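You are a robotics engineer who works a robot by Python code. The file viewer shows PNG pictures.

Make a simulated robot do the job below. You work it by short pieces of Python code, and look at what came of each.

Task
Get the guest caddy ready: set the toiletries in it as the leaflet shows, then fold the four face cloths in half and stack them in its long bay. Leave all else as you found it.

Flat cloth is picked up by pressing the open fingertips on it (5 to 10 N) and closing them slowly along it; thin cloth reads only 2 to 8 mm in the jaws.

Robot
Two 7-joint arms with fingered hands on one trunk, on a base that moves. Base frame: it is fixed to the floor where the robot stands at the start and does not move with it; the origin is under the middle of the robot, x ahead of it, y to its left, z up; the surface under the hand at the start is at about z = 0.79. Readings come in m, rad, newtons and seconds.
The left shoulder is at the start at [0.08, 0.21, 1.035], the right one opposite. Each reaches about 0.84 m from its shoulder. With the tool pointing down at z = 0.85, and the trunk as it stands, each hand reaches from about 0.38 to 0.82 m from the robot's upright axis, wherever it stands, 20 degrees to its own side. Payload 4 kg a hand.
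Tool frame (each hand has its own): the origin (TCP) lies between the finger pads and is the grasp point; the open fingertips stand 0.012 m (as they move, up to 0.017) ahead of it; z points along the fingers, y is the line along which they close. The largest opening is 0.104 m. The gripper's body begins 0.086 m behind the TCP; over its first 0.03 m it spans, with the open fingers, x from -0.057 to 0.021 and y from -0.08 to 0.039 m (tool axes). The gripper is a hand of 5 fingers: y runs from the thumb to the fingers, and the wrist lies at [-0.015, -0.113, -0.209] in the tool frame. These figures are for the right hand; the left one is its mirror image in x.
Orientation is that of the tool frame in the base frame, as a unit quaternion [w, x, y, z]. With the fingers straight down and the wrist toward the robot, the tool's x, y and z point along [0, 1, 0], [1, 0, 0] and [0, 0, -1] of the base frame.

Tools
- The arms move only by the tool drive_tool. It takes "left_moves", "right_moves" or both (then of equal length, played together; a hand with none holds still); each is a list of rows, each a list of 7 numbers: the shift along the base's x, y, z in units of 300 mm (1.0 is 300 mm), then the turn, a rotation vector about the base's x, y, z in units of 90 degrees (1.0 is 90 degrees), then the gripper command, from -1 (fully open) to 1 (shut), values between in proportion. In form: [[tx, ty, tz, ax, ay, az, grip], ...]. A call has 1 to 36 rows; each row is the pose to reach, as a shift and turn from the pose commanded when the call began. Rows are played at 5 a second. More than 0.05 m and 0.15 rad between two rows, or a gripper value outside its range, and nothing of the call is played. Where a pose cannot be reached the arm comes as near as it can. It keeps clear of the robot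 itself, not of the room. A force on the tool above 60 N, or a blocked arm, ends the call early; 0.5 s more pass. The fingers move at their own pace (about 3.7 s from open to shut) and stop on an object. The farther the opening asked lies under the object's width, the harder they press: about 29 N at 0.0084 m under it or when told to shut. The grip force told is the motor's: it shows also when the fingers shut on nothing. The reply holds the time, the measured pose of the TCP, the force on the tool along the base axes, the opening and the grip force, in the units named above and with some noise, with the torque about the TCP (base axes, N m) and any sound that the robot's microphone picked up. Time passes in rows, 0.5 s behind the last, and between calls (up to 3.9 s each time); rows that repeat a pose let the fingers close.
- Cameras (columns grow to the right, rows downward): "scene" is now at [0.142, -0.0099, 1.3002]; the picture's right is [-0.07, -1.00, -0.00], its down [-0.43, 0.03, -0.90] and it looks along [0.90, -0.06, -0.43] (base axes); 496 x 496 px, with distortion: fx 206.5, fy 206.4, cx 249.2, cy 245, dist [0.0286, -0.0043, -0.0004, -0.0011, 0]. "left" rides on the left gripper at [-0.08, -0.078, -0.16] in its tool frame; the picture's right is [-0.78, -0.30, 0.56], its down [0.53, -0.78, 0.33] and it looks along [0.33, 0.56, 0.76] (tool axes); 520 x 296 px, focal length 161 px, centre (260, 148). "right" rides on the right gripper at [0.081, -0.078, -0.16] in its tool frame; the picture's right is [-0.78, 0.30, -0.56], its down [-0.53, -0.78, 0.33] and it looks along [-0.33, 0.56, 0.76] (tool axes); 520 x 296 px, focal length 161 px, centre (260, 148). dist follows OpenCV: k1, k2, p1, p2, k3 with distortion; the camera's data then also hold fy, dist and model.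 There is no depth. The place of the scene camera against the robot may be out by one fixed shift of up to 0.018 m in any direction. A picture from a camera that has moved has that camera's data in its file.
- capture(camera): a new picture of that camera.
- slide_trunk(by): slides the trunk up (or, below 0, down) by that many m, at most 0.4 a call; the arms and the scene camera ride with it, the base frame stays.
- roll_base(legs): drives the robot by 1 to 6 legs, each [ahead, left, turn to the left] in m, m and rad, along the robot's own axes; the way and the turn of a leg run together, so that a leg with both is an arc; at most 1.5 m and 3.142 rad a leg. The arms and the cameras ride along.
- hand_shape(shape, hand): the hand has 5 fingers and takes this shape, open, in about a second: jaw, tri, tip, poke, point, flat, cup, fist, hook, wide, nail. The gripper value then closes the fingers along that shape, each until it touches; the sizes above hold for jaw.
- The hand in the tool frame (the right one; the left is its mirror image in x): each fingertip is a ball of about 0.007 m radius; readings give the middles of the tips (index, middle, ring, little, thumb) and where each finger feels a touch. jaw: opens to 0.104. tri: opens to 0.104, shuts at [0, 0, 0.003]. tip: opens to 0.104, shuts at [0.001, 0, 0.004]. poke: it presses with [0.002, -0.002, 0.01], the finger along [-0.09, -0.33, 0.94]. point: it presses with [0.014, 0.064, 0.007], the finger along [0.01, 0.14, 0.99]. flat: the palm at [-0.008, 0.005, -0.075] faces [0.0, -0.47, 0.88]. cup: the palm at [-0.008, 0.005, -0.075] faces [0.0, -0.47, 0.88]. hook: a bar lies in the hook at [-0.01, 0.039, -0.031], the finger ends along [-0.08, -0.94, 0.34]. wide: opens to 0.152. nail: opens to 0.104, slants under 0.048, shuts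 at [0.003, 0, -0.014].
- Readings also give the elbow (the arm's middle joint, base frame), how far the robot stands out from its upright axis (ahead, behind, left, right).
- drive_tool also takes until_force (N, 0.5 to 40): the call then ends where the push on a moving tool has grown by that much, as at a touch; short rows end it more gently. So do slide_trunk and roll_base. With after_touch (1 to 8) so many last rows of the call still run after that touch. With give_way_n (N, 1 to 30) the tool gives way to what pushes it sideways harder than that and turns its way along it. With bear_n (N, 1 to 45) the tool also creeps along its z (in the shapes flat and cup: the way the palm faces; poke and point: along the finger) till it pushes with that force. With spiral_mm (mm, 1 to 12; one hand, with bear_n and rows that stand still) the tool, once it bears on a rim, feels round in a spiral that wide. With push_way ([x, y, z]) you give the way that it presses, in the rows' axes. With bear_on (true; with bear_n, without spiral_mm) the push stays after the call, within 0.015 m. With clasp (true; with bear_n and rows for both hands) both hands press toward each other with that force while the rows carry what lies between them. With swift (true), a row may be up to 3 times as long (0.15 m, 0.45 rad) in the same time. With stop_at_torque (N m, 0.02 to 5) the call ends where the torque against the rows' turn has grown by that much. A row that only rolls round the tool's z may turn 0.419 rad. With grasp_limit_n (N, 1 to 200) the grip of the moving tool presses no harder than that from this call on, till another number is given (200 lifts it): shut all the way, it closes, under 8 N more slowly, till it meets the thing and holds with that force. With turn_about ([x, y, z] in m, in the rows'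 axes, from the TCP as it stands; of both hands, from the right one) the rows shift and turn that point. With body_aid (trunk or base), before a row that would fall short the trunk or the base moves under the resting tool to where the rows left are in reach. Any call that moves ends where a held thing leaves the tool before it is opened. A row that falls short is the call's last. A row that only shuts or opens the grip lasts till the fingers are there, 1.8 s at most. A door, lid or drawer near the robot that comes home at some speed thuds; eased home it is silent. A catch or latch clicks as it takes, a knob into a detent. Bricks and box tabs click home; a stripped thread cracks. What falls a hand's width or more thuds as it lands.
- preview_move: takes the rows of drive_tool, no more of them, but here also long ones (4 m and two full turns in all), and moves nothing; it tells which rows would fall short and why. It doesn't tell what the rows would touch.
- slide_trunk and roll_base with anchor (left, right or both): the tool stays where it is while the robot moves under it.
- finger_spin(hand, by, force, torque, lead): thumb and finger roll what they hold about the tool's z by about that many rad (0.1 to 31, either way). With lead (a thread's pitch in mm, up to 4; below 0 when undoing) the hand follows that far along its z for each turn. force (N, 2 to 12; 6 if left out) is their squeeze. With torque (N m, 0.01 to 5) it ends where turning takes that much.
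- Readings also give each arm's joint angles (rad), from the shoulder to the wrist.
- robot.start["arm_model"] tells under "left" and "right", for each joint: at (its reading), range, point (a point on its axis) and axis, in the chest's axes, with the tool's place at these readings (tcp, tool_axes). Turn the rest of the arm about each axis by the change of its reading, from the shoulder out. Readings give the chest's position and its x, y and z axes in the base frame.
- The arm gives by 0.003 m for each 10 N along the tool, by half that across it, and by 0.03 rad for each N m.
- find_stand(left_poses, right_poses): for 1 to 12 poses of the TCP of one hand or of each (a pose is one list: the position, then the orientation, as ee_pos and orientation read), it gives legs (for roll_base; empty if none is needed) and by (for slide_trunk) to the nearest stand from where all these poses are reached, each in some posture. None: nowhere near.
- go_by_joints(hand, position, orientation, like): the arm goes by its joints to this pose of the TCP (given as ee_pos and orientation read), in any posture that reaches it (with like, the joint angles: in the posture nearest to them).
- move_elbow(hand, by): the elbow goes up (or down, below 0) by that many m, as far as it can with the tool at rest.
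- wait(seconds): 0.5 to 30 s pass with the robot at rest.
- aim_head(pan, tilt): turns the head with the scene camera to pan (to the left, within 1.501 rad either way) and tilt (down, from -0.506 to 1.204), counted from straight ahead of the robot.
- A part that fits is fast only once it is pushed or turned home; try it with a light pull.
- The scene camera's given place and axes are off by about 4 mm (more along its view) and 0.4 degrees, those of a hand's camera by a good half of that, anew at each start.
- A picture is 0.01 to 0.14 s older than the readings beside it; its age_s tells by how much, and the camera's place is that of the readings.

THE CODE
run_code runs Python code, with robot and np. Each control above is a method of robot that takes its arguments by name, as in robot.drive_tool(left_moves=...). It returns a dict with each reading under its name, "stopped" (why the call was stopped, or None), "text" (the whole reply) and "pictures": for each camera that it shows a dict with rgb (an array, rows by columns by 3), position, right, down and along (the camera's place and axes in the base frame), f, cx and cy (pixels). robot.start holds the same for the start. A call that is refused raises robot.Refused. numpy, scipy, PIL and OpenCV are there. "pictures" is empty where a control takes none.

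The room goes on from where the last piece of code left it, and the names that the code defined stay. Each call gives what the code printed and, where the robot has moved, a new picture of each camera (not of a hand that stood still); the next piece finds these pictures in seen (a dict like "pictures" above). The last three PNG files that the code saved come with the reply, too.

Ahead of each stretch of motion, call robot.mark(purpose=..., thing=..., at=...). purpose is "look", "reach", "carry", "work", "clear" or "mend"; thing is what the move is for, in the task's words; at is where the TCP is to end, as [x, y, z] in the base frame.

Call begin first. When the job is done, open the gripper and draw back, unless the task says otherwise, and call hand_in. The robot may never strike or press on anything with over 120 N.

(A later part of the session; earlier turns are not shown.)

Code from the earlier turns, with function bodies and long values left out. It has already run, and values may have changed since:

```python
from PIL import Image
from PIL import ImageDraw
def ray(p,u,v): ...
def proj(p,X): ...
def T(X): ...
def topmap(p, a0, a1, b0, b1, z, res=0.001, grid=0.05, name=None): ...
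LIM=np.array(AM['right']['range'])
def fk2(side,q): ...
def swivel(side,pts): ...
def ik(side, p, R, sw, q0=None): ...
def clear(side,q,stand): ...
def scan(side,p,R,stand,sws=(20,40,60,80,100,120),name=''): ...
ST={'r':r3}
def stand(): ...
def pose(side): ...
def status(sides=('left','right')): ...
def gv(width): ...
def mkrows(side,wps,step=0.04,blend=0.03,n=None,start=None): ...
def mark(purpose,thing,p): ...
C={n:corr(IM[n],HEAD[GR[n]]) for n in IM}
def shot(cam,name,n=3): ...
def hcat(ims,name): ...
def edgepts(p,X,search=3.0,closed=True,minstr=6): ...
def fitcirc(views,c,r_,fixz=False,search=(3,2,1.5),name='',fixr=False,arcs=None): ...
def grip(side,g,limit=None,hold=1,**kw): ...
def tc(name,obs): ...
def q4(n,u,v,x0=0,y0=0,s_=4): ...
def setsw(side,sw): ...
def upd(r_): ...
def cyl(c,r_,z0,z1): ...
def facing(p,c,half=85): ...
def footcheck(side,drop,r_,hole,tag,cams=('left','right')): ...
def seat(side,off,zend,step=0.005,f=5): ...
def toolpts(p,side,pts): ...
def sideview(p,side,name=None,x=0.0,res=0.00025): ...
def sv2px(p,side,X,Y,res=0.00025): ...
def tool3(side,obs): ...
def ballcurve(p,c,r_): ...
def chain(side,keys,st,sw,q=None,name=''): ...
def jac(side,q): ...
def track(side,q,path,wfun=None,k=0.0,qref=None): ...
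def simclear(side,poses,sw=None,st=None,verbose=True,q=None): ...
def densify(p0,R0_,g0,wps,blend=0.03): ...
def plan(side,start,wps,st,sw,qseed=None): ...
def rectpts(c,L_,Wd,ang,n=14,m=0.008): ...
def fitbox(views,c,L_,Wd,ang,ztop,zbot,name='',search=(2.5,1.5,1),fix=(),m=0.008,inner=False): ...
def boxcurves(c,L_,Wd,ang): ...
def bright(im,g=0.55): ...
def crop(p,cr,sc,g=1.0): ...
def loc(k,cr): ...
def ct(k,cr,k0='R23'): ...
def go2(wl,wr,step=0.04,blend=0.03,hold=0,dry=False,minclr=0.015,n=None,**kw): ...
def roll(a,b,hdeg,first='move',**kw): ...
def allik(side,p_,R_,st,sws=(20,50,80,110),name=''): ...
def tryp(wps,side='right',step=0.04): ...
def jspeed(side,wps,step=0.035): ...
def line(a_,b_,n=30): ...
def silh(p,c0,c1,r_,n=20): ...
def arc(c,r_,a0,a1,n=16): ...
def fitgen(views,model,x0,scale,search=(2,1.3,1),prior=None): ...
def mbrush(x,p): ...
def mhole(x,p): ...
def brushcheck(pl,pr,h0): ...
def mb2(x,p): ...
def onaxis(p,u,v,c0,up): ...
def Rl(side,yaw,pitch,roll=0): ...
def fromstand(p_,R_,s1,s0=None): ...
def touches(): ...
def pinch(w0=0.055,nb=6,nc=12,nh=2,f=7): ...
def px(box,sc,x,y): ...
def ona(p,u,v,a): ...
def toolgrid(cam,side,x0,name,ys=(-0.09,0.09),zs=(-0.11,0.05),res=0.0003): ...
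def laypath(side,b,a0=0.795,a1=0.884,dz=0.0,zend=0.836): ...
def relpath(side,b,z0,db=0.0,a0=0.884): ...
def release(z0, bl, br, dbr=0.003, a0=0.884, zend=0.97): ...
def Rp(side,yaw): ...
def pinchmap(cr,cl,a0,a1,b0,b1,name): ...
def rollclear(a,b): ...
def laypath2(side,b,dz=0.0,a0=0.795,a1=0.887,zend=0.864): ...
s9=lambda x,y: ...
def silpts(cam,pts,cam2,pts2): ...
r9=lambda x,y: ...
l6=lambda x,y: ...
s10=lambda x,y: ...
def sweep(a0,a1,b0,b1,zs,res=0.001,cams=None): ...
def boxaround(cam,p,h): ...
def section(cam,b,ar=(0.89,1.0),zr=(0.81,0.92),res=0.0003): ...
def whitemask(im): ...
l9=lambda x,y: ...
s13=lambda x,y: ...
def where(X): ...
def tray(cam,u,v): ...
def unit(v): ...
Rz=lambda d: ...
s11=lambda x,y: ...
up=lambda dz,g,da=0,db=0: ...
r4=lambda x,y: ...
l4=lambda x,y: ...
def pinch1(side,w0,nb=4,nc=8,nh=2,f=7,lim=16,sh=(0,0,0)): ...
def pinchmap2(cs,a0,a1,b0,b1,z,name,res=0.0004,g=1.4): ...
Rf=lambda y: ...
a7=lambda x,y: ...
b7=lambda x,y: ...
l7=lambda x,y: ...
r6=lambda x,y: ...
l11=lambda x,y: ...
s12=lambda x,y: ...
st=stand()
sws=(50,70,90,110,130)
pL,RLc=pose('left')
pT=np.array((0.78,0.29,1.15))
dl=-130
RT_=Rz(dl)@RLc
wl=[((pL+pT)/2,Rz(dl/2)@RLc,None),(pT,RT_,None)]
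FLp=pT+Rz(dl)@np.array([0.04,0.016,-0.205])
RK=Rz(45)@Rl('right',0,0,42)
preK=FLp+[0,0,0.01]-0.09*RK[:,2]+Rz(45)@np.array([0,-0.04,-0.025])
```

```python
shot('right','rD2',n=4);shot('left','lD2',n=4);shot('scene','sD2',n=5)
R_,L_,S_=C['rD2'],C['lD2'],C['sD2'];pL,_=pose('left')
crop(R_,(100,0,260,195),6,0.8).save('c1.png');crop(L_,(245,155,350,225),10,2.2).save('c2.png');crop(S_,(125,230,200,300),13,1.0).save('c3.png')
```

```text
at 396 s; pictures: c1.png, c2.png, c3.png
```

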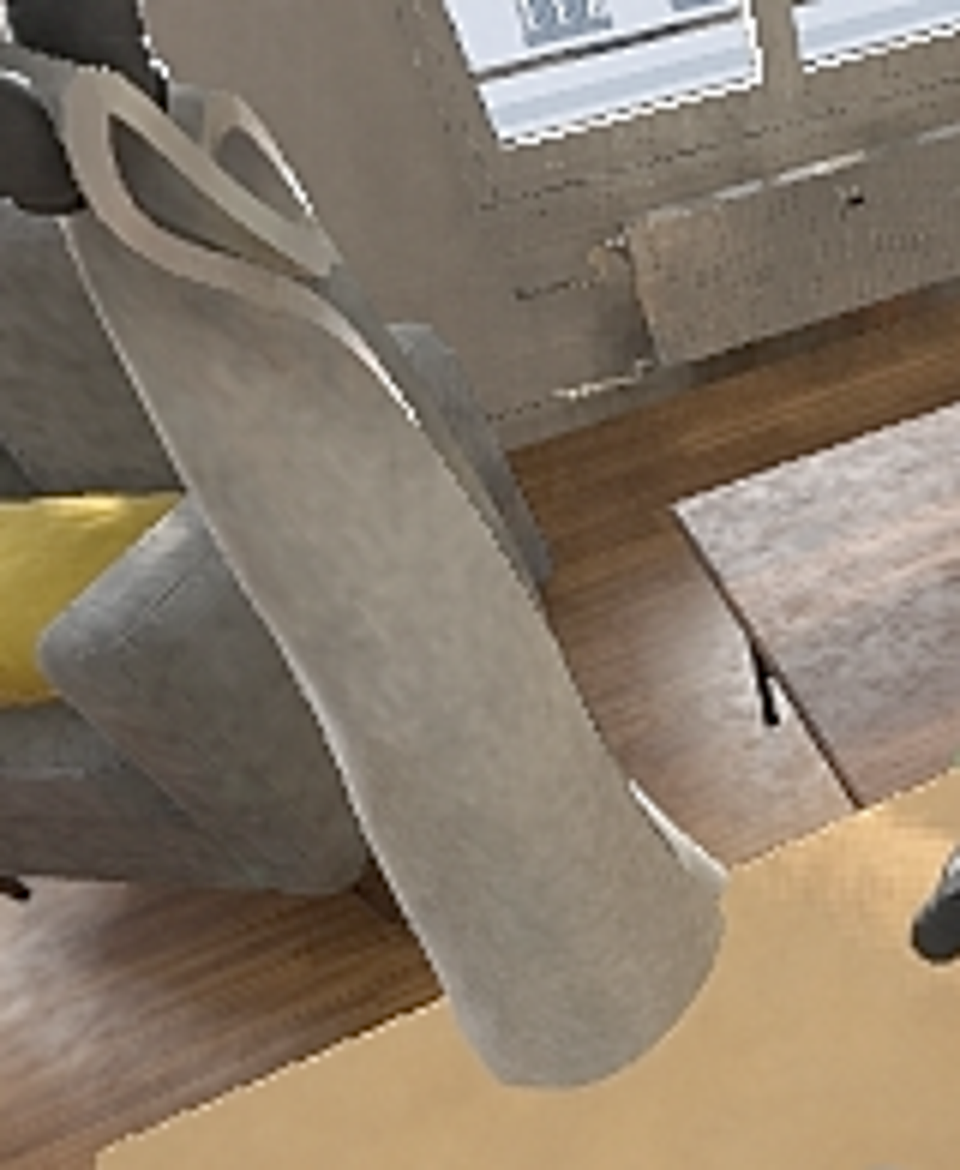

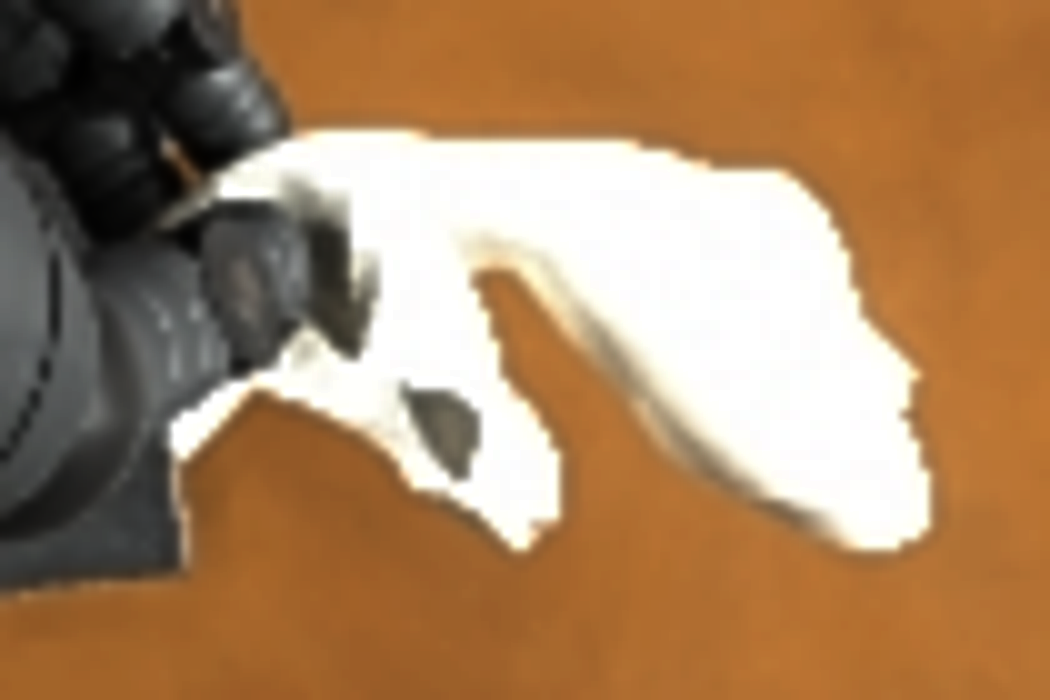

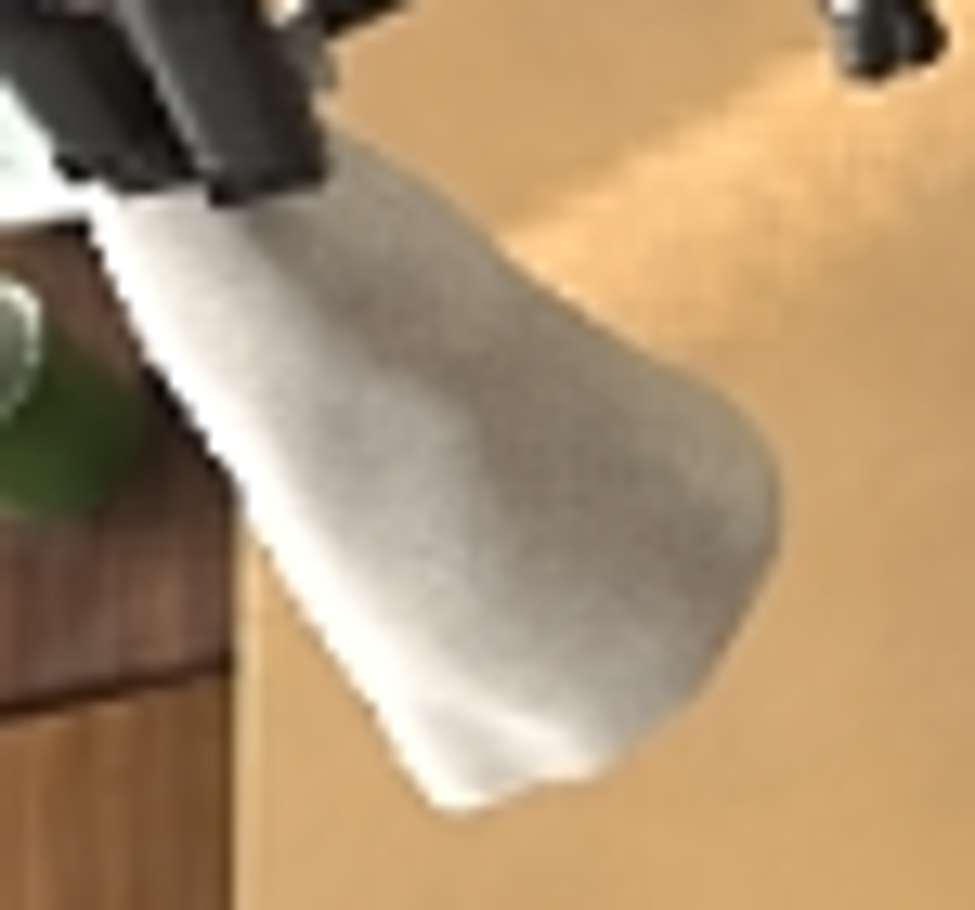

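```python
r6=lambda x,y:px((100,0),6,x,y);l10=lambda x,y:px((245,155),10,x,y);s13=lambda x,y:px((125,230),13,x,y)
print(pL,T(R_['position']),T(L_['position']))
sout=[s13(*q) for q in [(330,120),(420,170),(510,255),(600,330),(700,385),(755,430),(782,490),(775,560),(735,630),(690,710),(640,750),(590,780)]]
print('right outline vs scene outline')
E=silpts(R_,[r6(*q) for q in [(505,1085),(570,1090),(630,1062),(680,1015),(712,965),(722,915),(690,865),(640,805),(570,670),(500,540),(420,430),(340,330)]],S_,sout)
X=tc('K2',[(R_,*r6(728,880)),(L_,*l10(522,550))]);print(np.linalg.norm(X-pL))
X=tc('left bright',[(R_,*r6(722,915)),(L_,*l10(178,455))]);print(np.linalg.norm(X-pL))
X=tc('left bright/NL',[(R_,*r6(330,270)),(L_,*l10(178,455))]);print(np.linalg.norm(X-pL))
im=crop(S_,(125,230,200,300),13,1.0);d=ImageDraw.Draw(im);im2=crop(L_,(245,155,350,225),10,1.5);d2=ImageDraw.Draw(im2)
for q,col in (((505,1085),'red'),((630,1062),'orange'),((680,1015),'yellow'),((712,965),'green'),((722,915),'cyan'),((640,805),'blue'),((500,540),'magenta')):
    o,dd=ray(R_,*r6(*q));P=np.array([o+dd*t for t in np.linspace(0.22,0.36,15)])
    for cam,box,sc,D in ((S_,(125,230),13,d),(L_,(245,155),10,d2)):
        uv=[((u+.5-box[0])*sc,(v+.5-box[1])*sc) for u,v in proj(cam,P)];D.line(uv,fill=col)
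        for i in range(0,15,2): D.text(uv[i],'%d'%(22+i),fill=col)
im.save('c1.png');im2.save('c2.png')
o,d_=tray(R_,*r6(722,915))
for t in (0.25,0.26,0.27,0.28,0.29,0.30,0.31): X=o+unit(d_)*t;print(t,np.round(X,3),round(np.linalg.norm(X-pL),3))
```

```text
[0.7804 0.2897 1.1498] [0.8159 0.0881 1.1699] [0.8265 0.3614 1.3235]
right outline vs scene outline
[0.7325 0.2787 0.9191] 0.0
[0.7425 0.2864 0.8914] 0.2
[0.7513 0.3296 0.8299] 0.0
[0.7899 0.2531 0.9472] 0.1
[0.803  0.2639 0.9475] 0.2
[0.8115 0.2748 0.9526] 0.1
[0.8098 0.2786 0.9728] 0.0
[0.8058 0.2785 0.9997] 0.1
[0.8058 0.2823 1.0396] 0.5
[0.8059 0.2863 1.0701] 0.4
[0.8024 0.2889 1.092 ] 0.1
[0.7965 0.2848 1.1087] 7.3
K2             [0.8136 0.2801 0.9596] [3.7 3.7]
0.19328353200187953
left bright    [0.7997 0.2258 1.0122] [13.1 13.1]
0.1529564420807571
left bright/NL [0.802  0.2741 1.1219] [1.3 1.3]
0.038549881490904735
0.25 [0.812 0.251 0.98 ] 0.177
0.26 [0.812 0.258 0.973] 0.183
0.27 [0.812 0.264 0.965] 0.189
0.28 [0.812 0.271 0.958] 0.196
0.29 [0.811 0.277 0.95 ] 0.203
0.3 [0.811 0.284 0.942] 0.21
0.31 [0.811 0.29  0.935] 0.217
at 396 s; pictures: c1.png, c2.png
```

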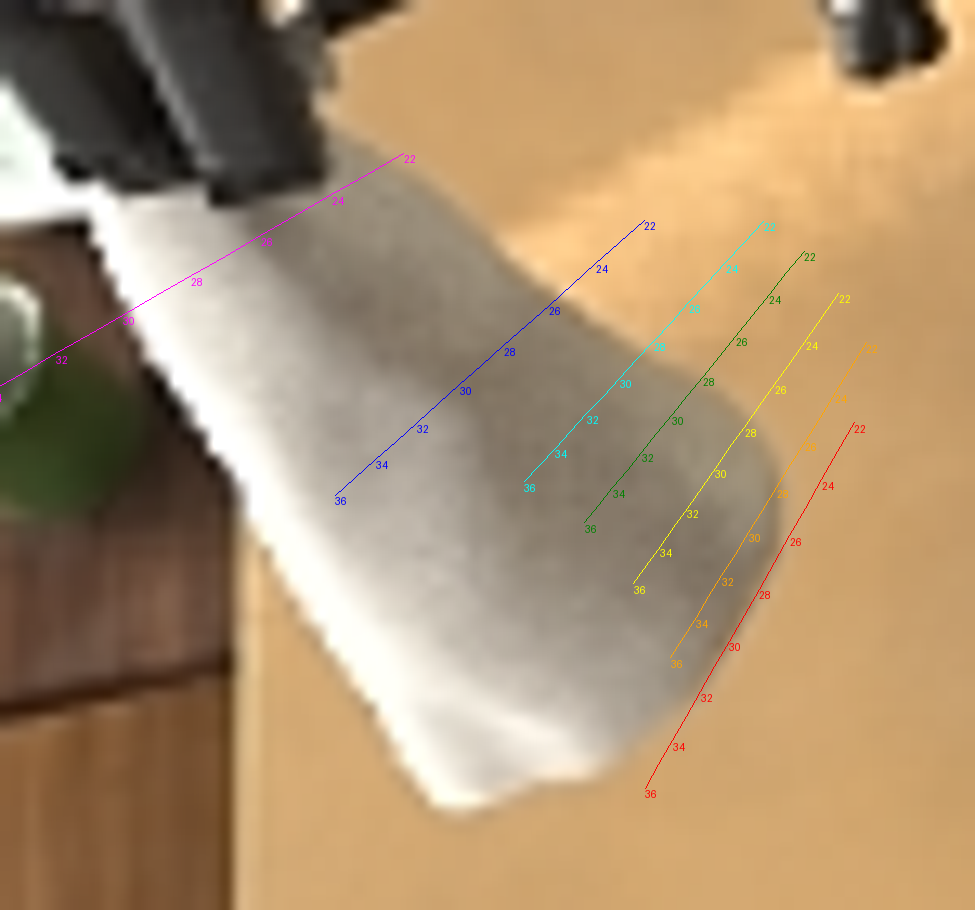

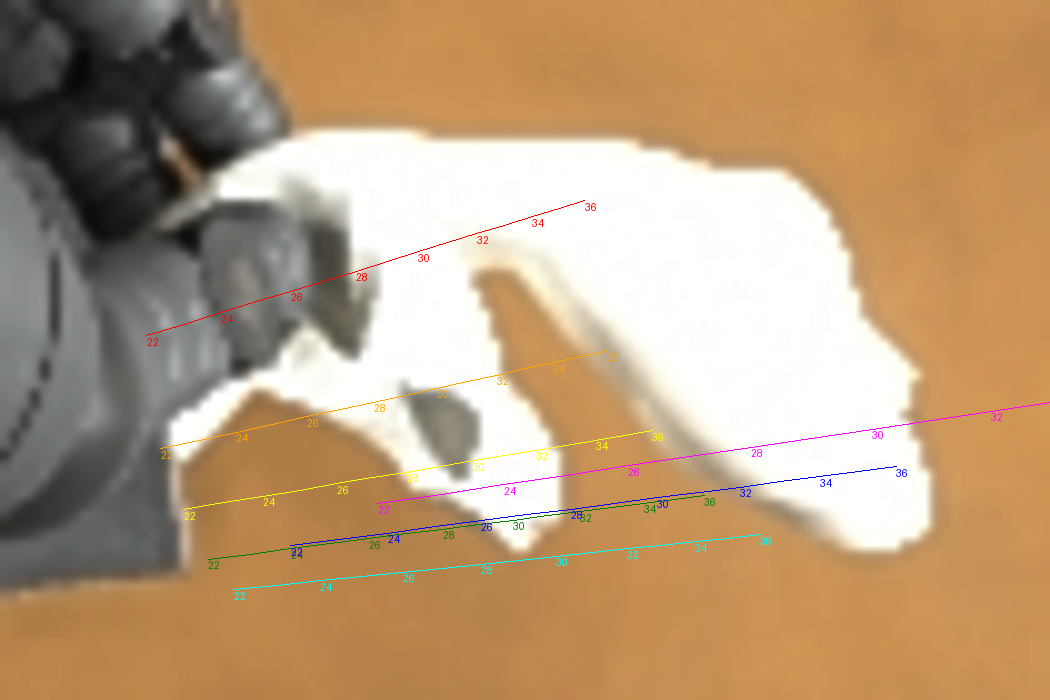

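```python
ims=[]
edge=np.array([(0.7325,0.2787,0.9191),(0.765,0.255,0.935),(0.7899,0.2531,0.9472),(0.803,0.2639,0.9475),(0.8115,0.2748,0.9526)])
for z in (0.95,0.91):
    im=bright(topmap(L_,0.68,0.86,0.22,0.41,z,res=0.00033,grid=0.02),1.8);d=ImageDraw.Draw(im)
    for X in edge: x=(0.41-X[1])/0.00033;y=(0.86-X[0])/0.00033;d.ellipse([x-4,y-4,x+4,y+4],fill=(255,0,0))
    ims.append(im)
hcat(ims,'c1.png')
lout=[l10(*q) for q in [(918,378),(865,320),(850,250),(820,195),(780,170),(710,165),(640,142),(430,138),(400,130),(300,135)]]
print('scene bottom outline vs left outline')
E=silpts(S_,[s13(*q) for q in [(440,805),(480,808),(540,780),(590,780),(640,750),(690,710),(735,630),(775,560)]],L_,lout)
print('right bottom outline vs left outer outline')
E=silpts(R_,[r6(*q) for q in [(440,990),(470,1050),(505,1085),(570,1090),(630,1062),(680,1015),(712,965)]],L_,lout+[l10(*q) for q in [(250,385),(330,410),(385,450),(420,490),(470,510),(522,550)]])
```

```text
scene bottom outline vs left outline
[0.7404 0.3579 0.8656] 0.1
[0.7243 0.3343 0.9037] 0.0
[0.7193 0.312  0.9281] 0.7
[0.7162 0.2995 0.9304] 0.6
[0.7159 0.2837 0.9443] 0.4
[0.7152 0.2663 0.9649] 0.2
[0.7208 0.2513 0.9878] 5.5
[0.7274 0.2465 0.9936] 21.8
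right bottom outline vs left outer outline
[0.7212 0.3219 0.9223] 0.3
[0.7491 0.2415 0.9855] 0.0
[0.7109 0.3281 0.854 ] 0.2
[0.7168 0.3551 0.7948] 0.2
[0.7438 0.3574 0.7908] 0.2
[0.7899 0.2539 0.9462] 0.3
[0.8026 0.2693 0.9408] 0.1
at 396 s; pictures: c1.png
```

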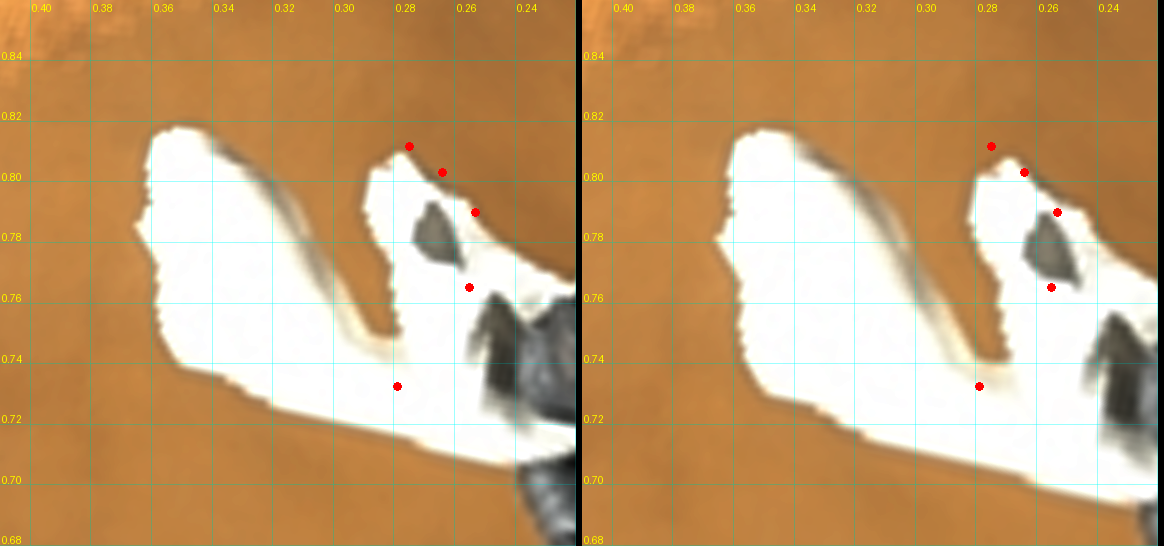

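```python
import inspect
shot('scene','s0');shot('left','l0');shot('right','r0')
crop(C['s0'],(0,0,496,496),2,1.2).save('s.png')
crop(C['l0'],(0,0,520,296),2,1.2).save('l.png')
crop(C['r0'],(0,0,520,296),2,1.2).save('r.png')
status()
```

```text
t 395.8 stand [ 0.399  0.11   1.347 -1.319] stopped None
  left [0.7804 0.2897 1.1498] ypr [-164.9   -4.7   -7.9] w 0.0052 ff 15.8 F [-0.6 -0.6  0. ] sw 101 clr 0.388 palm q [ 0.67  1.73 -1.67  1.54  2.2  -1.82 -1.92]
  right [0.8375 0.1781 0.9967] ypr [44.7 -0.  42.1] w 0.0445 ff 0.0 F [ 1.1 -3.  -2.6] sw 131 clr 0.168 wrist q [ 0.23  1.57 -2.4   1.32  0.44  0.44  2.  ]
at 396 s; pictures: s.png, l.png, r.png
```

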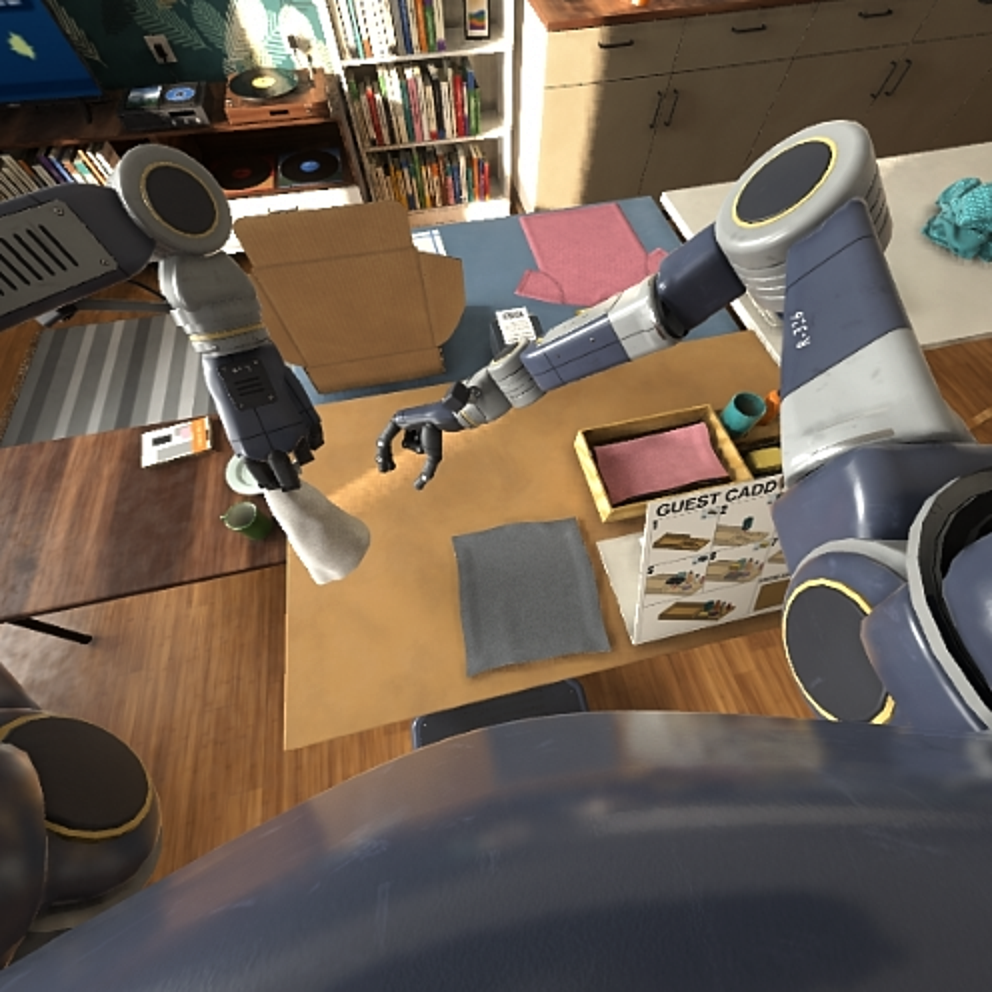

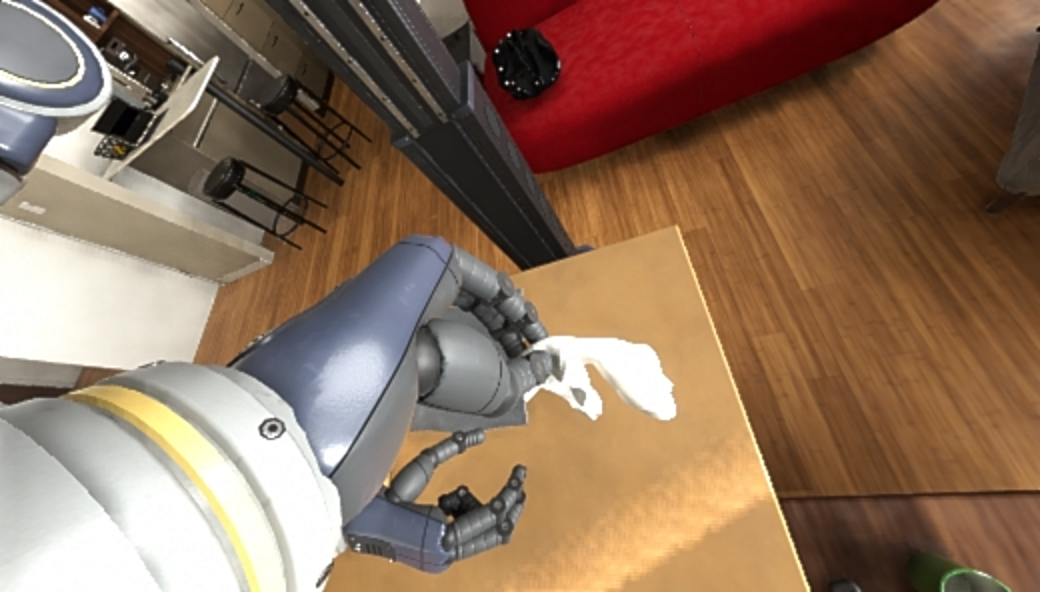

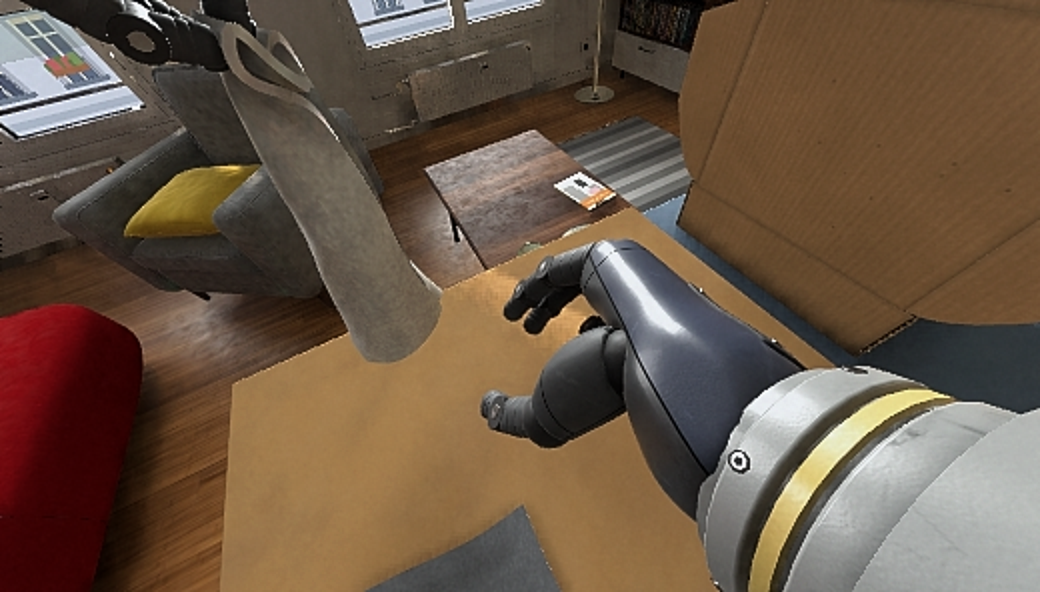

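```python
print([ (np.round(j['range'],2)) for j in robot.start['arm_model']['left']['joints']] if 'joints' in robot.start['arm_model']['left'] else robot.start['arm_model']['left'].keys())
pl,RL0=pose('left');pr,RR0=pose('right')
```

```text
dict_keys(['at', 'range', 'point', 'axis', 'slides', 'tcp', 'tool_axes'])
at 396 s; pictures: none, as the robot has not moved
```

```python
print(np.round(LIM,2))
st=stand()
for s in ('left','right'):
    q=np.array(ST['r'][s+'_joint angles']);pts=fk2(s,q)[2];print(s,'shoulder',np.round(Rz(st[3])@pts[1]+st[:3],3),'elbow',np.round(Rz(st[3])@pts[3]+st[:3],3),'wrist',np.round(Rz(st[3])@pts[5]+st[:3],3))
def yawpath(p0,R0,p1,dy,n=30):
    return [(p0+(np.array(p1)-p0)*t,Rz(dy*t)@R0) for t in np.linspace(0,1,n+1)[1:]]
for p1 in [(0.78,0.29,1.15),(0.86,0.29,1.15),(0.90,0.30,1.15),(0.86,0.34,1.15)]:
    for dy in (180,200,220,240):
        print(p1,dy,end=' ');simclear('left',yawpath(pl,RL0,p1,dy))
for yw in (-40,-25,-10,5):
    for rl in (35,45,55):
        scan('right',(0.82,0.29,0.965),Rz(yw)@Rl('right',0,0,rl),st,sws=(40,60,80,100,120,135),name='y%d r%d'%(yw,rl))
```

```text
[[-1.87  1.87]
 [-1.15  2.16]
 [-2.57  2.57]
 [ 0.03  2.57]
 [-2.86  2.86]
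 [-2.01  2.01]
 [-3.    3.  ]]
left shoulder [0.482 0.32  1.347] elbow [0.705 0.515 1.398] wrist [0.882 0.274 1.366]
right shoulder [ 0.472 -0.1    1.348] elbow [ 0.759 -0.188  1.363] wrist [ 0.863 -0.008  1.145]
(0.78, 0.29, 1.15) 180   sim left sw end 124 min clr 0.379 palm (row 4/30), end clr 0.415, err 0.023 q end [ 1.11  2.14 -1.74  2.35  1.24 -0.95  1.8 ]
(0.78, 0.29, 1.15) 200   sim left sw end 124 min clr 0.379 palm (row 4/30), end clr 0.398, err 0.025 q end [ 0.91  2.14 -1.75  2.33  1.3  -1.23  2.22]
(0.78, 0.29, 1.15) 220   sim left sw end 124 min clr 0.379 palm (row 3/30), end clr 0.386, err 0.027 q end [ 0.72  2.14 -1.78  2.24  1.45 -1.44  2.56]
(0.78, 0.29, 1.15) 240   sim left sw end 124 min clr 0.379 palm (row 3/30), end clr 0.380, err 0.031 q end [ 0.58  2.12 -1.83  2.12  1.62 -1.58  2.84]
(0.86, 0.29, 1.15) 180   sim left sw end 127 min clr 0.382 palm (row 3/30), end clr 0.429, err 0.031 q end [ 0.93  2.14 -1.89  2.06  1.33 -0.85  1.65]
(0.86, 0.29, 1.15) 200   sim left sw end 127 min clr 0.381 palm (row 3/30), end clr 0.414, err 0.032 q end [ 0.79  2.14 -1.89  2.04  1.35 -1.11  2.04]
(0.86, 0.29, 1.15) 220   sim left sw end 127 min clr 0.381 palm (row 3/30), end clr 0.405, err 0.034 q end [ 0.64  2.13 -1.92  1.96  1.45 -1.33  2.35]
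(0.86, 0.29, 1.15) 240   sim left sw end 126 min clr 0.381 palm (row 2/30), end clr 0.403, err 0.038 q end [ 0.51  2.09 -1.95  1.84  1.59 -1.51  2.62]
(0.9, 0.3, 1.15) 180   sim left sw end 129 min clr 0.384 palm (row 2/30), end clr 0.448, err 0.037 q end [ 0.86  2.14 -1.98  1.91  1.42 -0.77  1.53]
(0.9, 0.3, 1.15) 200   sim left sw end 129 min clr 0.383 palm (row 2/30), end clr 0.436, err 0.037 q end [ 0.75  2.14 -1.97  1.9   1.39 -1.03  1.93]
(0.9, 0.3, 1.15) 220   sim left sw end 129 min clr 0.383 palm (row 2/30), end clr 0.428, err 0.041 q end [ 0.61  2.12 -1.99  1.82  1.47 -1.26  2.24]
(0.9, 0.3, 1.15) 240   sim left sw end 128 min clr 0.383 palm (row 2/30), end clr 0.427, err 0.042 q end [ 0.49  2.08 -2.02  1.7   1.59 -1.46  2.5 ]
(0.86, 0.34, 1.15) 180   sim left sw end 127 min clr 0.386 palm (row 0/30), end clr 0.473, err 0.032 q end [ 1.11  2.14 -1.89  2.05  1.38 -0.74  1.47]
(0.86, 0.34, 1.15) 200   sim left sw end 127 min clr 0.386 palm (row 1/30), end clr 0.460, err 0.032 q end [ 0.98  2.14 -1.88  2.06  1.32 -1.01  1.91]
(0.86, 0.34, 1.15) 220   sim left sw end 127 min clr 0.385 palm (row 1/30), end clr 0.450, err 0.035 q end [ 0.83  2.14 -1.91  2.    1.41 -1.25  2.24]
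(0.86, 0.34, 1.15) 240   sim left sw end 127 min clr 0.385 palm (row 1/30), end clr 0.447, err 0.037 q end [ 0.69  2.11 -1.94  1.89  1.54 -1.45  2.52]
y-40 r35     r 40:+63e 60:+69e 80:+117e 100:+170e 120:-- 135:-- q4=1.27
y-40 r45     r 40:+44e 60:+50e 80:+91e 100:-- 120:-- 135:-- q4=1.32
y-40 r55     r 40:+32e 60:+36e 80:-- 100:-- 120:-- 135:-- q4=1.32
y-25 r35     r 40:+26e 60:+34e 80:+93e 100:+166e 120:-- 135:-- q4=1.41
y-25 r45     r 40:+11e 60:+17e 80:+75e 100:-- 120:-- 135:-- q4=1.45
y-25 r55     r 40:+8e 60:+8e 80:-- 100:-- 120:-- 135:-- q4=1.44
y-10 r35     r 40:+8e 60:+17e 80:+79e 100:+154e 120:+226e 135:-- q4=1.49
y-10 r45     r 40:+8e 60:+11e 80:+65e 100:+136e 120:-- 135:-- q4=1.51
y-10 r55     r 40:+16e 60:+11e 80:+52e 100:-- 120:-- 135:-- q4=1.49
y5 r35       r 40:+8e 60:+16e 80:+76e 100:+148e 120:+207f 135:+224f q4=1.49
y5 r45       r 40:+13e 60:+14e 80:+64e 100:+133e 120:-- 135:-- q4=1.49
y5 r55       r 40:+22e 60:+17e 80:+51e 100:-- 120:-- 135:-- q4=1.45
at 396 s; pictures: none, as the robot has not moved
```

```python
p1=np.array([0.87,0.30,1.15])
wl=[(pl+(p1-pl)*t,Rz(220*t)@RL0,None) for t in (0.25,0.5,0.75,1.0)]
wr=[((0.825,0.185,0.995),Rl('right',0,0,40),gv(0.045))]
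go2(wl,wr,step=0.04,dry=True)
```

```text
sim left sw end 138 min clr 0.352 thumb (row 31/32), end clr 0.352, err 0.126 q end [ 0.48  2.14 -2.22  2.    1.73 -1.03  2.3 ]
  sim right sw end 73 min clr 0.059 elbow (row 31/32), end clr 0.059, err 0.000 q end [ 0.56  0.98 -1.95  1.79  0.11 -0.78  2.03]
  preview: 32 rows left hand would fall short: row 32 (row 32: joint 6, 7 at its end (1 is at the shoulder); short by 0.002 m and 1.309 rad; another posture of the arm reaches the last pose; with body_aid the robot looks for a place from which the rows are in reach)
left fingertips at the last pose, as now bent (base frame): [[0.932, 0.04, 1.147], [0.921, 0.051, 1.145], [0.898, 0.067, 1.212], [0.89, 0.076, 1.215], [0.916, 0.033, 1.149]]
right fingertips at the last pose, as now bent (base frame): [[0.875, -0.056, 
  NOT MOVED
at 396 s; pictures: scene
```

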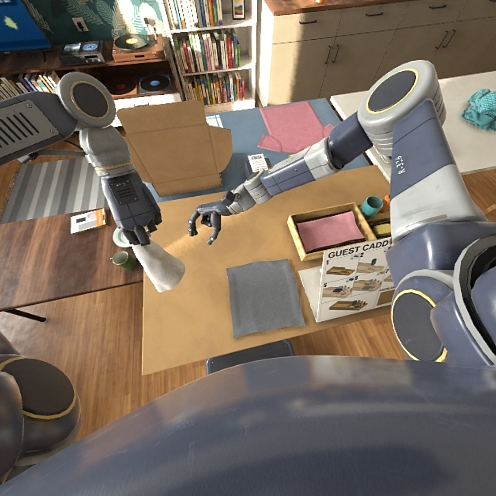

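```python
for dy in (150,175,190,205,220):
    wl=[(pl+(p1-pl)*t,Rz(dy*t)@RL0,None) for t in (0.25,0.5,0.75,1.0)]
    rows,poses=mkrows('left',wl,0.04,0.03)
    pv=robot.preview_move(left_moves=rows);print(dy,len(rows),np.round(rows[-1],2),np.round(rows[-2],2),pv['text'][:300].split('\n')[0])
```

```text
150 22 [ 0.3  -0.05  0.    0.   -0.    1.67  1.  ] [ 0.29 -0.05  0.    0.    0.    1.63  1.  ] every row is in reach
175 26 [ 0.3  -0.05  0.    0.    0.    1.94  1.  ] [ 0.29 -0.05  0.   -0.    0.    1.91  1.  ] every row is in reach
190 28 [ 0.3  -0.05  0.    0.    0.    2.11  1.  ] [ 0.29 -0.05  0.   -0.    0.    2.08  1.  ] every row is in reach
205 30 [ 0.3  -0.05  0.    0.    0.    2.28  1.  ] [ 0.29 -0.05  0.    0.    0.    2.25  1.  ] every row is in reach
220 32 [ 0.3  -0.05  0.   -0.   -0.   -1.56  1.  ] [ 0.29 -0.05  0.    0.    0.    0.2   1.  ] left hand would fall short: row 32 (row 32: joint 6, 7 at its end (1 is at the shoulder); short by 0.002 m and 1.309 rad; another posture of the arm reaches the last pose; with body_aid the robot looks for a place from which the rows are in reach)
at 396 s; pictures: scene
```

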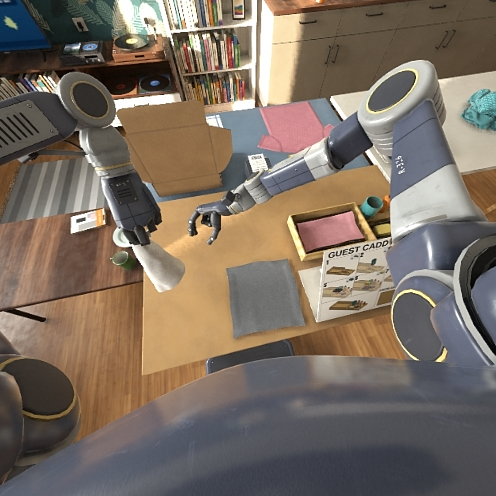

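```python
src=inspect.getsource(densify).replace("if a>2.5 and v@X[i-1,3:6]<0","if a>1.5 and v@X[i-1,3:6]<0")
exec(src)
wl=[(pl+(p1-pl)*t,Rz(220*t)@RL0,None) for t in (0.25,0.5,0.75,1.0)]
go2(wl,wr,step=0.04,dry=True)
```

```text
sim left sw end 127 min clr 0.383 palm (row 3/32), end clr 0.417, err 0.037 q end [ 0.66  2.13 -1.93  1.94  1.45 -1.3   2.31]
  sim right sw end 73 min clr 0.059 elbow (row 31/32), end clr 0.059, err 0.000 q end [ 0.56  0.98 -1.95  1.79  0.11 -0.78  2.03]
  preview: 32 rows every row is in reach
left fingertips at the last pose, as now bent (base frame): [[0.932, 0.04, 1.147], [0.921, 0.051, 1.145], [0.898, 0.067, 1.212], [0.89, 0.076, 1.215], [0.916, 0.033, 1.149]]
right fingertips at the last pose, as now bent (base frame): [[0.875, -0.056, 0.998], [0.871, -0.068, 0.987], [0.821, -0.108, 1.022], [0.817, -0.12, 1.019], [0.815, -0.046, 0.993]]
  NOT MOVED
at 396 s; pictures: scene
```

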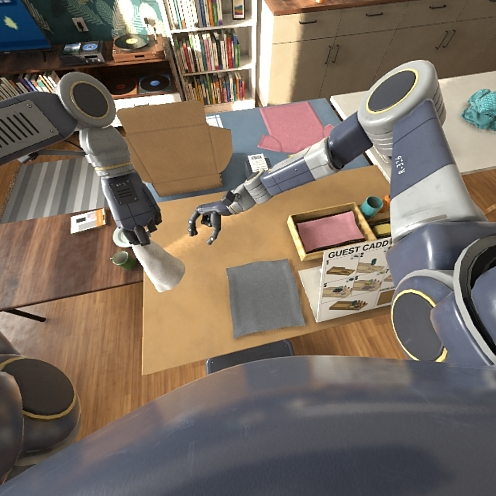

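```python
q=np.array(ST['r']['right_joint angles']);print(np.round(q,2))
Rs=Rz(st[3])
for sw in (131,120,110,100,90,80):
    q,e,es=ik('right',Rs.T@(pr-np.array(st[:3])),Rs.T@RR0,sw,q);print(sw,np.round(q,2),round(e,3),clear('right',q,st))
rows,poses=mkrows('right',wr,0.04,0.03,32)
qs=track('right',np.array(ST['r']['right_joint angles']),[(Rs.T@(p-np.array(st[:3])),Rs.T@R) for p,R in poses])
for i in range(0,32,3): print(i,np.round(qs[i],2),'%.0f'%swivel('right',fk2('right',qs[i])[2]),'%.3f'%clear('right',qs[i],st)[0])
```

```text
[ 0.23  1.57 -2.4   1.32  0.44  0.44  2.  ]
131 [ 0.23  1.56 -2.4   1.31  0.45  0.45  2.  ] 0.0 (np.float64(0.1664821525461344), 'wrist')
120 [ 0.31  1.48 -2.26  1.31  0.05  0.42  2.27] 0.0 (np.float64(0.1659160797796132), 'fore')
110 [ 0.37  1.39 -2.13  1.31 -0.32  0.43  2.53] 0.0 (np.float64(0.15410414678270284), 'fore')
100 [ 0.42  1.3  -2.    1.31 -0.65  0.48  2.74] 0.0 (np.float64(0.14008163353460334), 'fore')
90 [ 0.46  1.2  -1.87  1.31 -0.92  0.56  2.89] 0.0 (np.float64(0.11022117273184448), 'elbow')
80 [ 0.49  1.11 -1.76  1.31 -1.11  0.64  2.97] 0.005 (np.float64(0.08228612966666021), 'elbow')
0 [ 0.23  1.56 -2.4   1.32  0.45  0.43  2.  ] 130 0.165
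3 [ 0.27  1.55 -2.36  1.38  0.47  0.33  1.98] 127 0.154
6 [ 0.32  1.52 -2.32  1.45  0.49  0.21  1.96] 123 0.144
9 [ 0.37  1.48 -2.26  1.51  0.49  0.09  1.93] 118 0.136
12 [ 0.42  1.42 -2.2   1.57  0.48 -0.04  1.91] 111 0.130
15 [ 0.46  1.35 -2.14  1.62  0.45 -0.17  1.9 ] 104 0.120
18 [ 0.51  1.27 -2.08  1.66  0.4  -0.3   1.9 ] 97 0.107
21 [ 0.54  1.19 -2.04  1.7   0.33 -0.43  1.92] 90 0.096
24 [ 0.56  1.12 -2.    1.74  0.26 -0.55  1.95] 84 0.086
27 [ 0.57  1.05 -1.98  1.77  0.19 -0.66  1.99] 78 0.074
30 [ 0.57  0.99 -1.96  1.79  0.12 -0.76  2.03] 73 0.061
at 396 s; pictures: none, as the robot has not moved
```

```python
wr=[((0.835,0.185,0.995),Rz(12)@Rl('right',0,0,38),gv(0.045))]
mark('mend','white face cloth',p1)
go2(wl,wr,step=0.04,hold=2)
shot('scene','s1');shot('left','l1');shot('right','r1')
crop(C['s1'],(100,150,300,350),5,1.2).save('s.png')
crop(C['l1'],(200,100,400,296),5,1.6).save('l.png')
crop(C['r1'],(0,0,520,296),2,1.0).save('r.png')
```

```text
sim left sw end 127 min clr 0.383 palm (row 3/32), end clr 0.417, err 0.037 q end [ 0.66  2.13 -1.93  1.94  1.45 -1.3   2.31]
  sim right sw end 91 min clr 0.106 fore (row 31/32), end clr 0.106, err 0.000 q end [ 0.49  1.22 -2.03  1.7   0.32 -0.5   1.97]
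t 402.7 stand [ 0.399  0.11   1.348 -1.319] stopped None
  left [0.87   0.3007 1.1506] ypr [55.2 -4.9 -8.2] w 0.0042 ff 15.9 F [-1.9 -1.2 -1.6] sw 101 clr 0.419 thumb q [ 0.76  1.76 -1.63  1.95  1.19 -1.66  2.22]
  right [0.8348 0.1855 0.9957] ypr [12.3  0.2 38.1] w 0.0445 ff 0.1 F [-1.4 -0.5 -3.9] sw 91 clr 0.107 fore q [ 0.49  1.22 -2.02  1.7   0.32 -0.5   1.96]
at 403 s; pictures: scene, right, left, s.png, l.png, r.png
```

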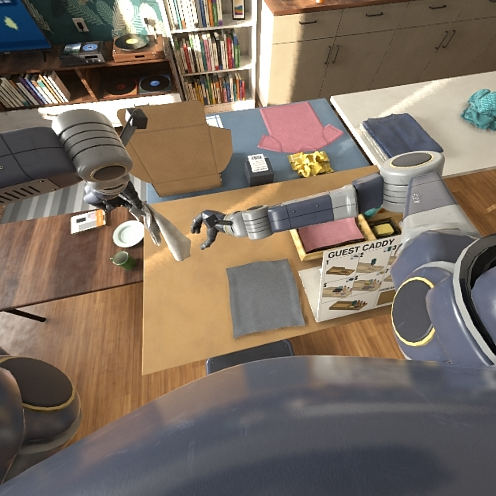

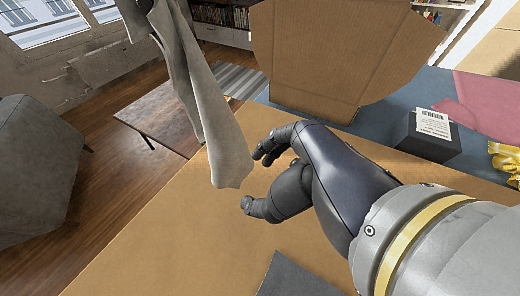

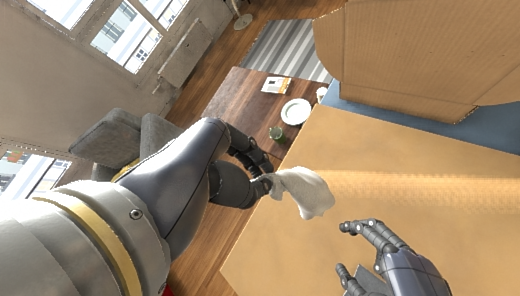

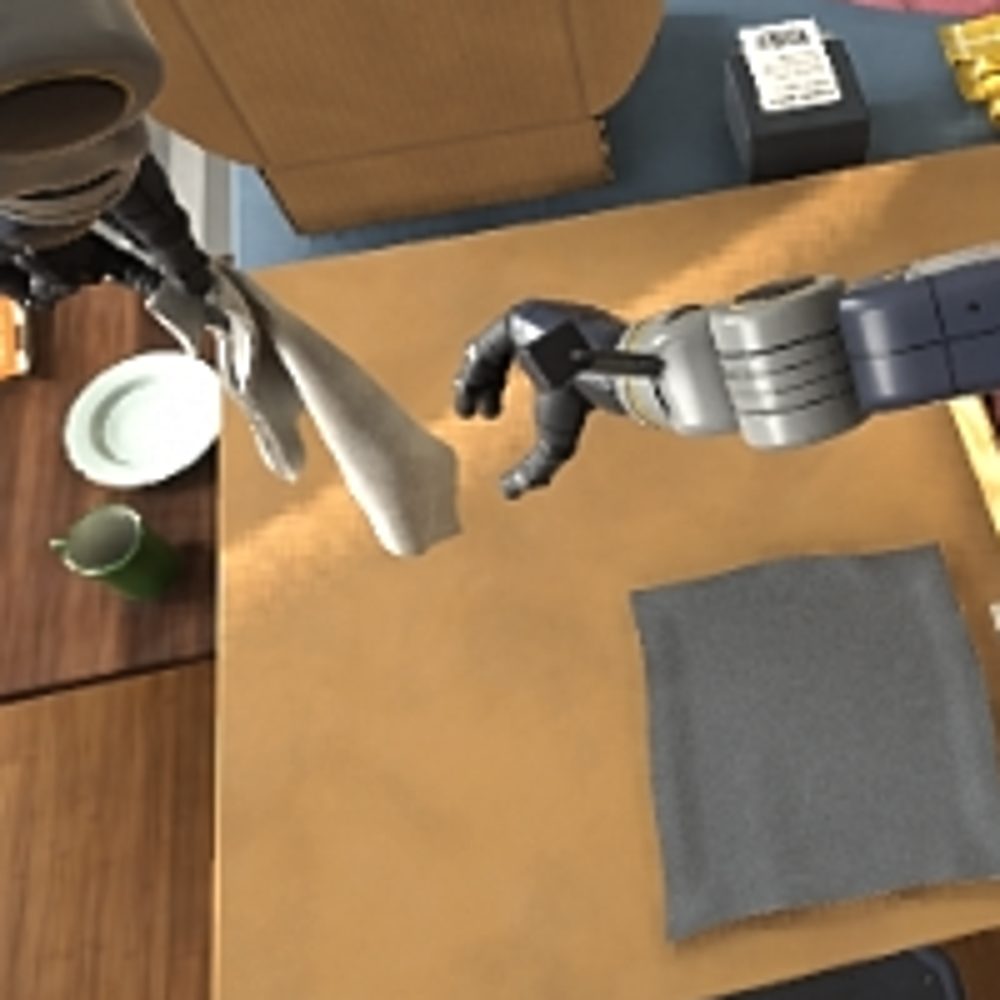

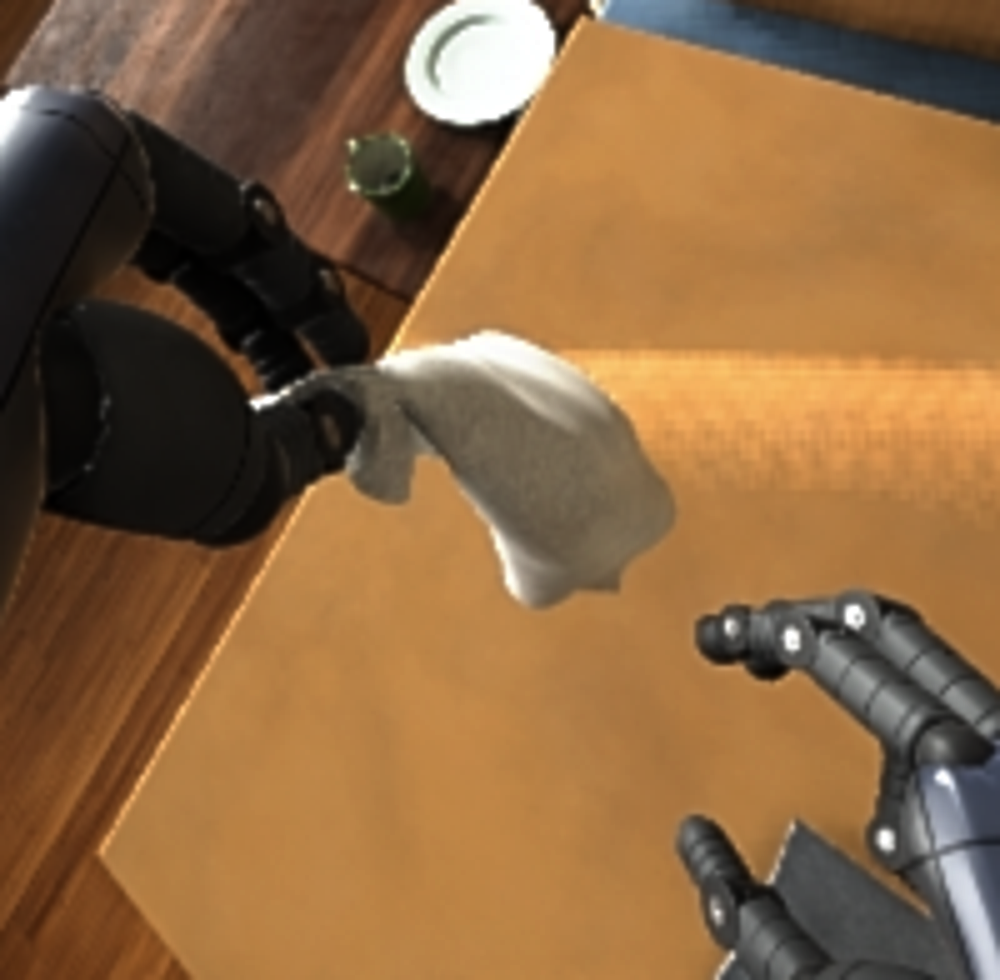

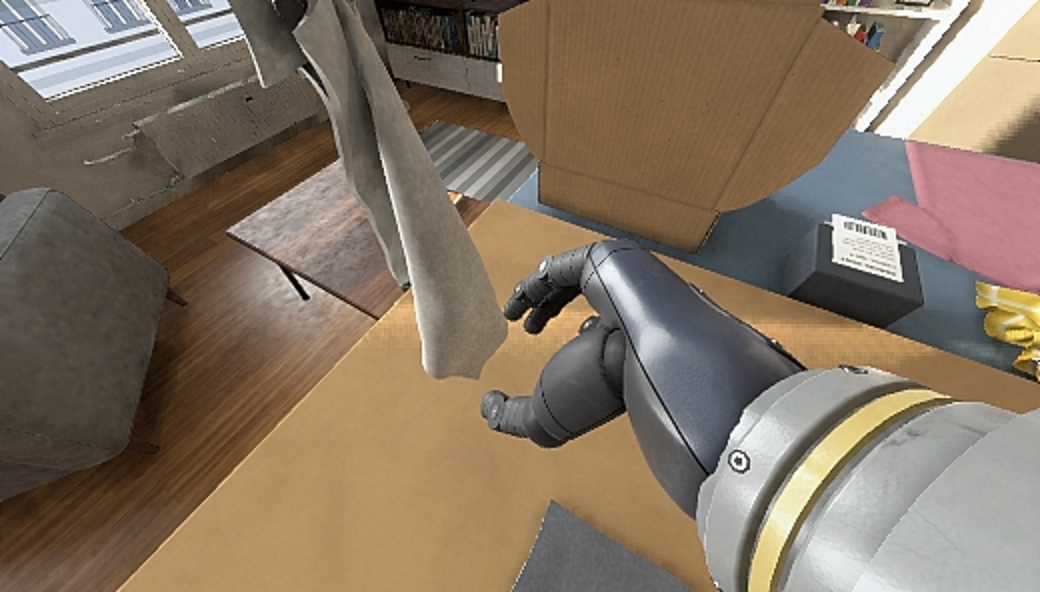

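```python
shot('scene','s1',8);shot('left','l1',8);shot('right','r1',8)
def gridcrop(cam,box,sc,g=1.0,step=10):
    im=Image.fromarray(C[cam]['rgb']).crop(box);im=im.resize((im.width*sc,im.height*sc),Image.LANCZOS)
    if g!=1: im=bright(im,g)
    d=ImageDraw.Draw(im,'RGBA')
    for u in range(-(-box[0]//step)*step,box[2],step):
        x=(u-box[0]+0.5)*sc;d.line([(x,0),(x,8)],fill=(255,255,0,255));d.text((x+2,8),str(u),fill=(255,255,0,255))
    for v in range(-(-box[1]//step)*step,box[3],step):
        y=(v-box[1]+0.5)*sc;d.line([(0,y),(8,y)],fill=(255,255,0,255));d.text((10,y-5),str(v),fill=(255,255,0,255))
    return im
gridcrop('s1',(120,190,200,270),12).save('s.png')
gridcrop('r1',(105,0,275,200),5,0.7).save('r.png')
gridcrop('l1',(240,150,350,230),9,0.8).save('l.png')
```

```text
at 404 s; pictures: s.png, r.png, l.png
```

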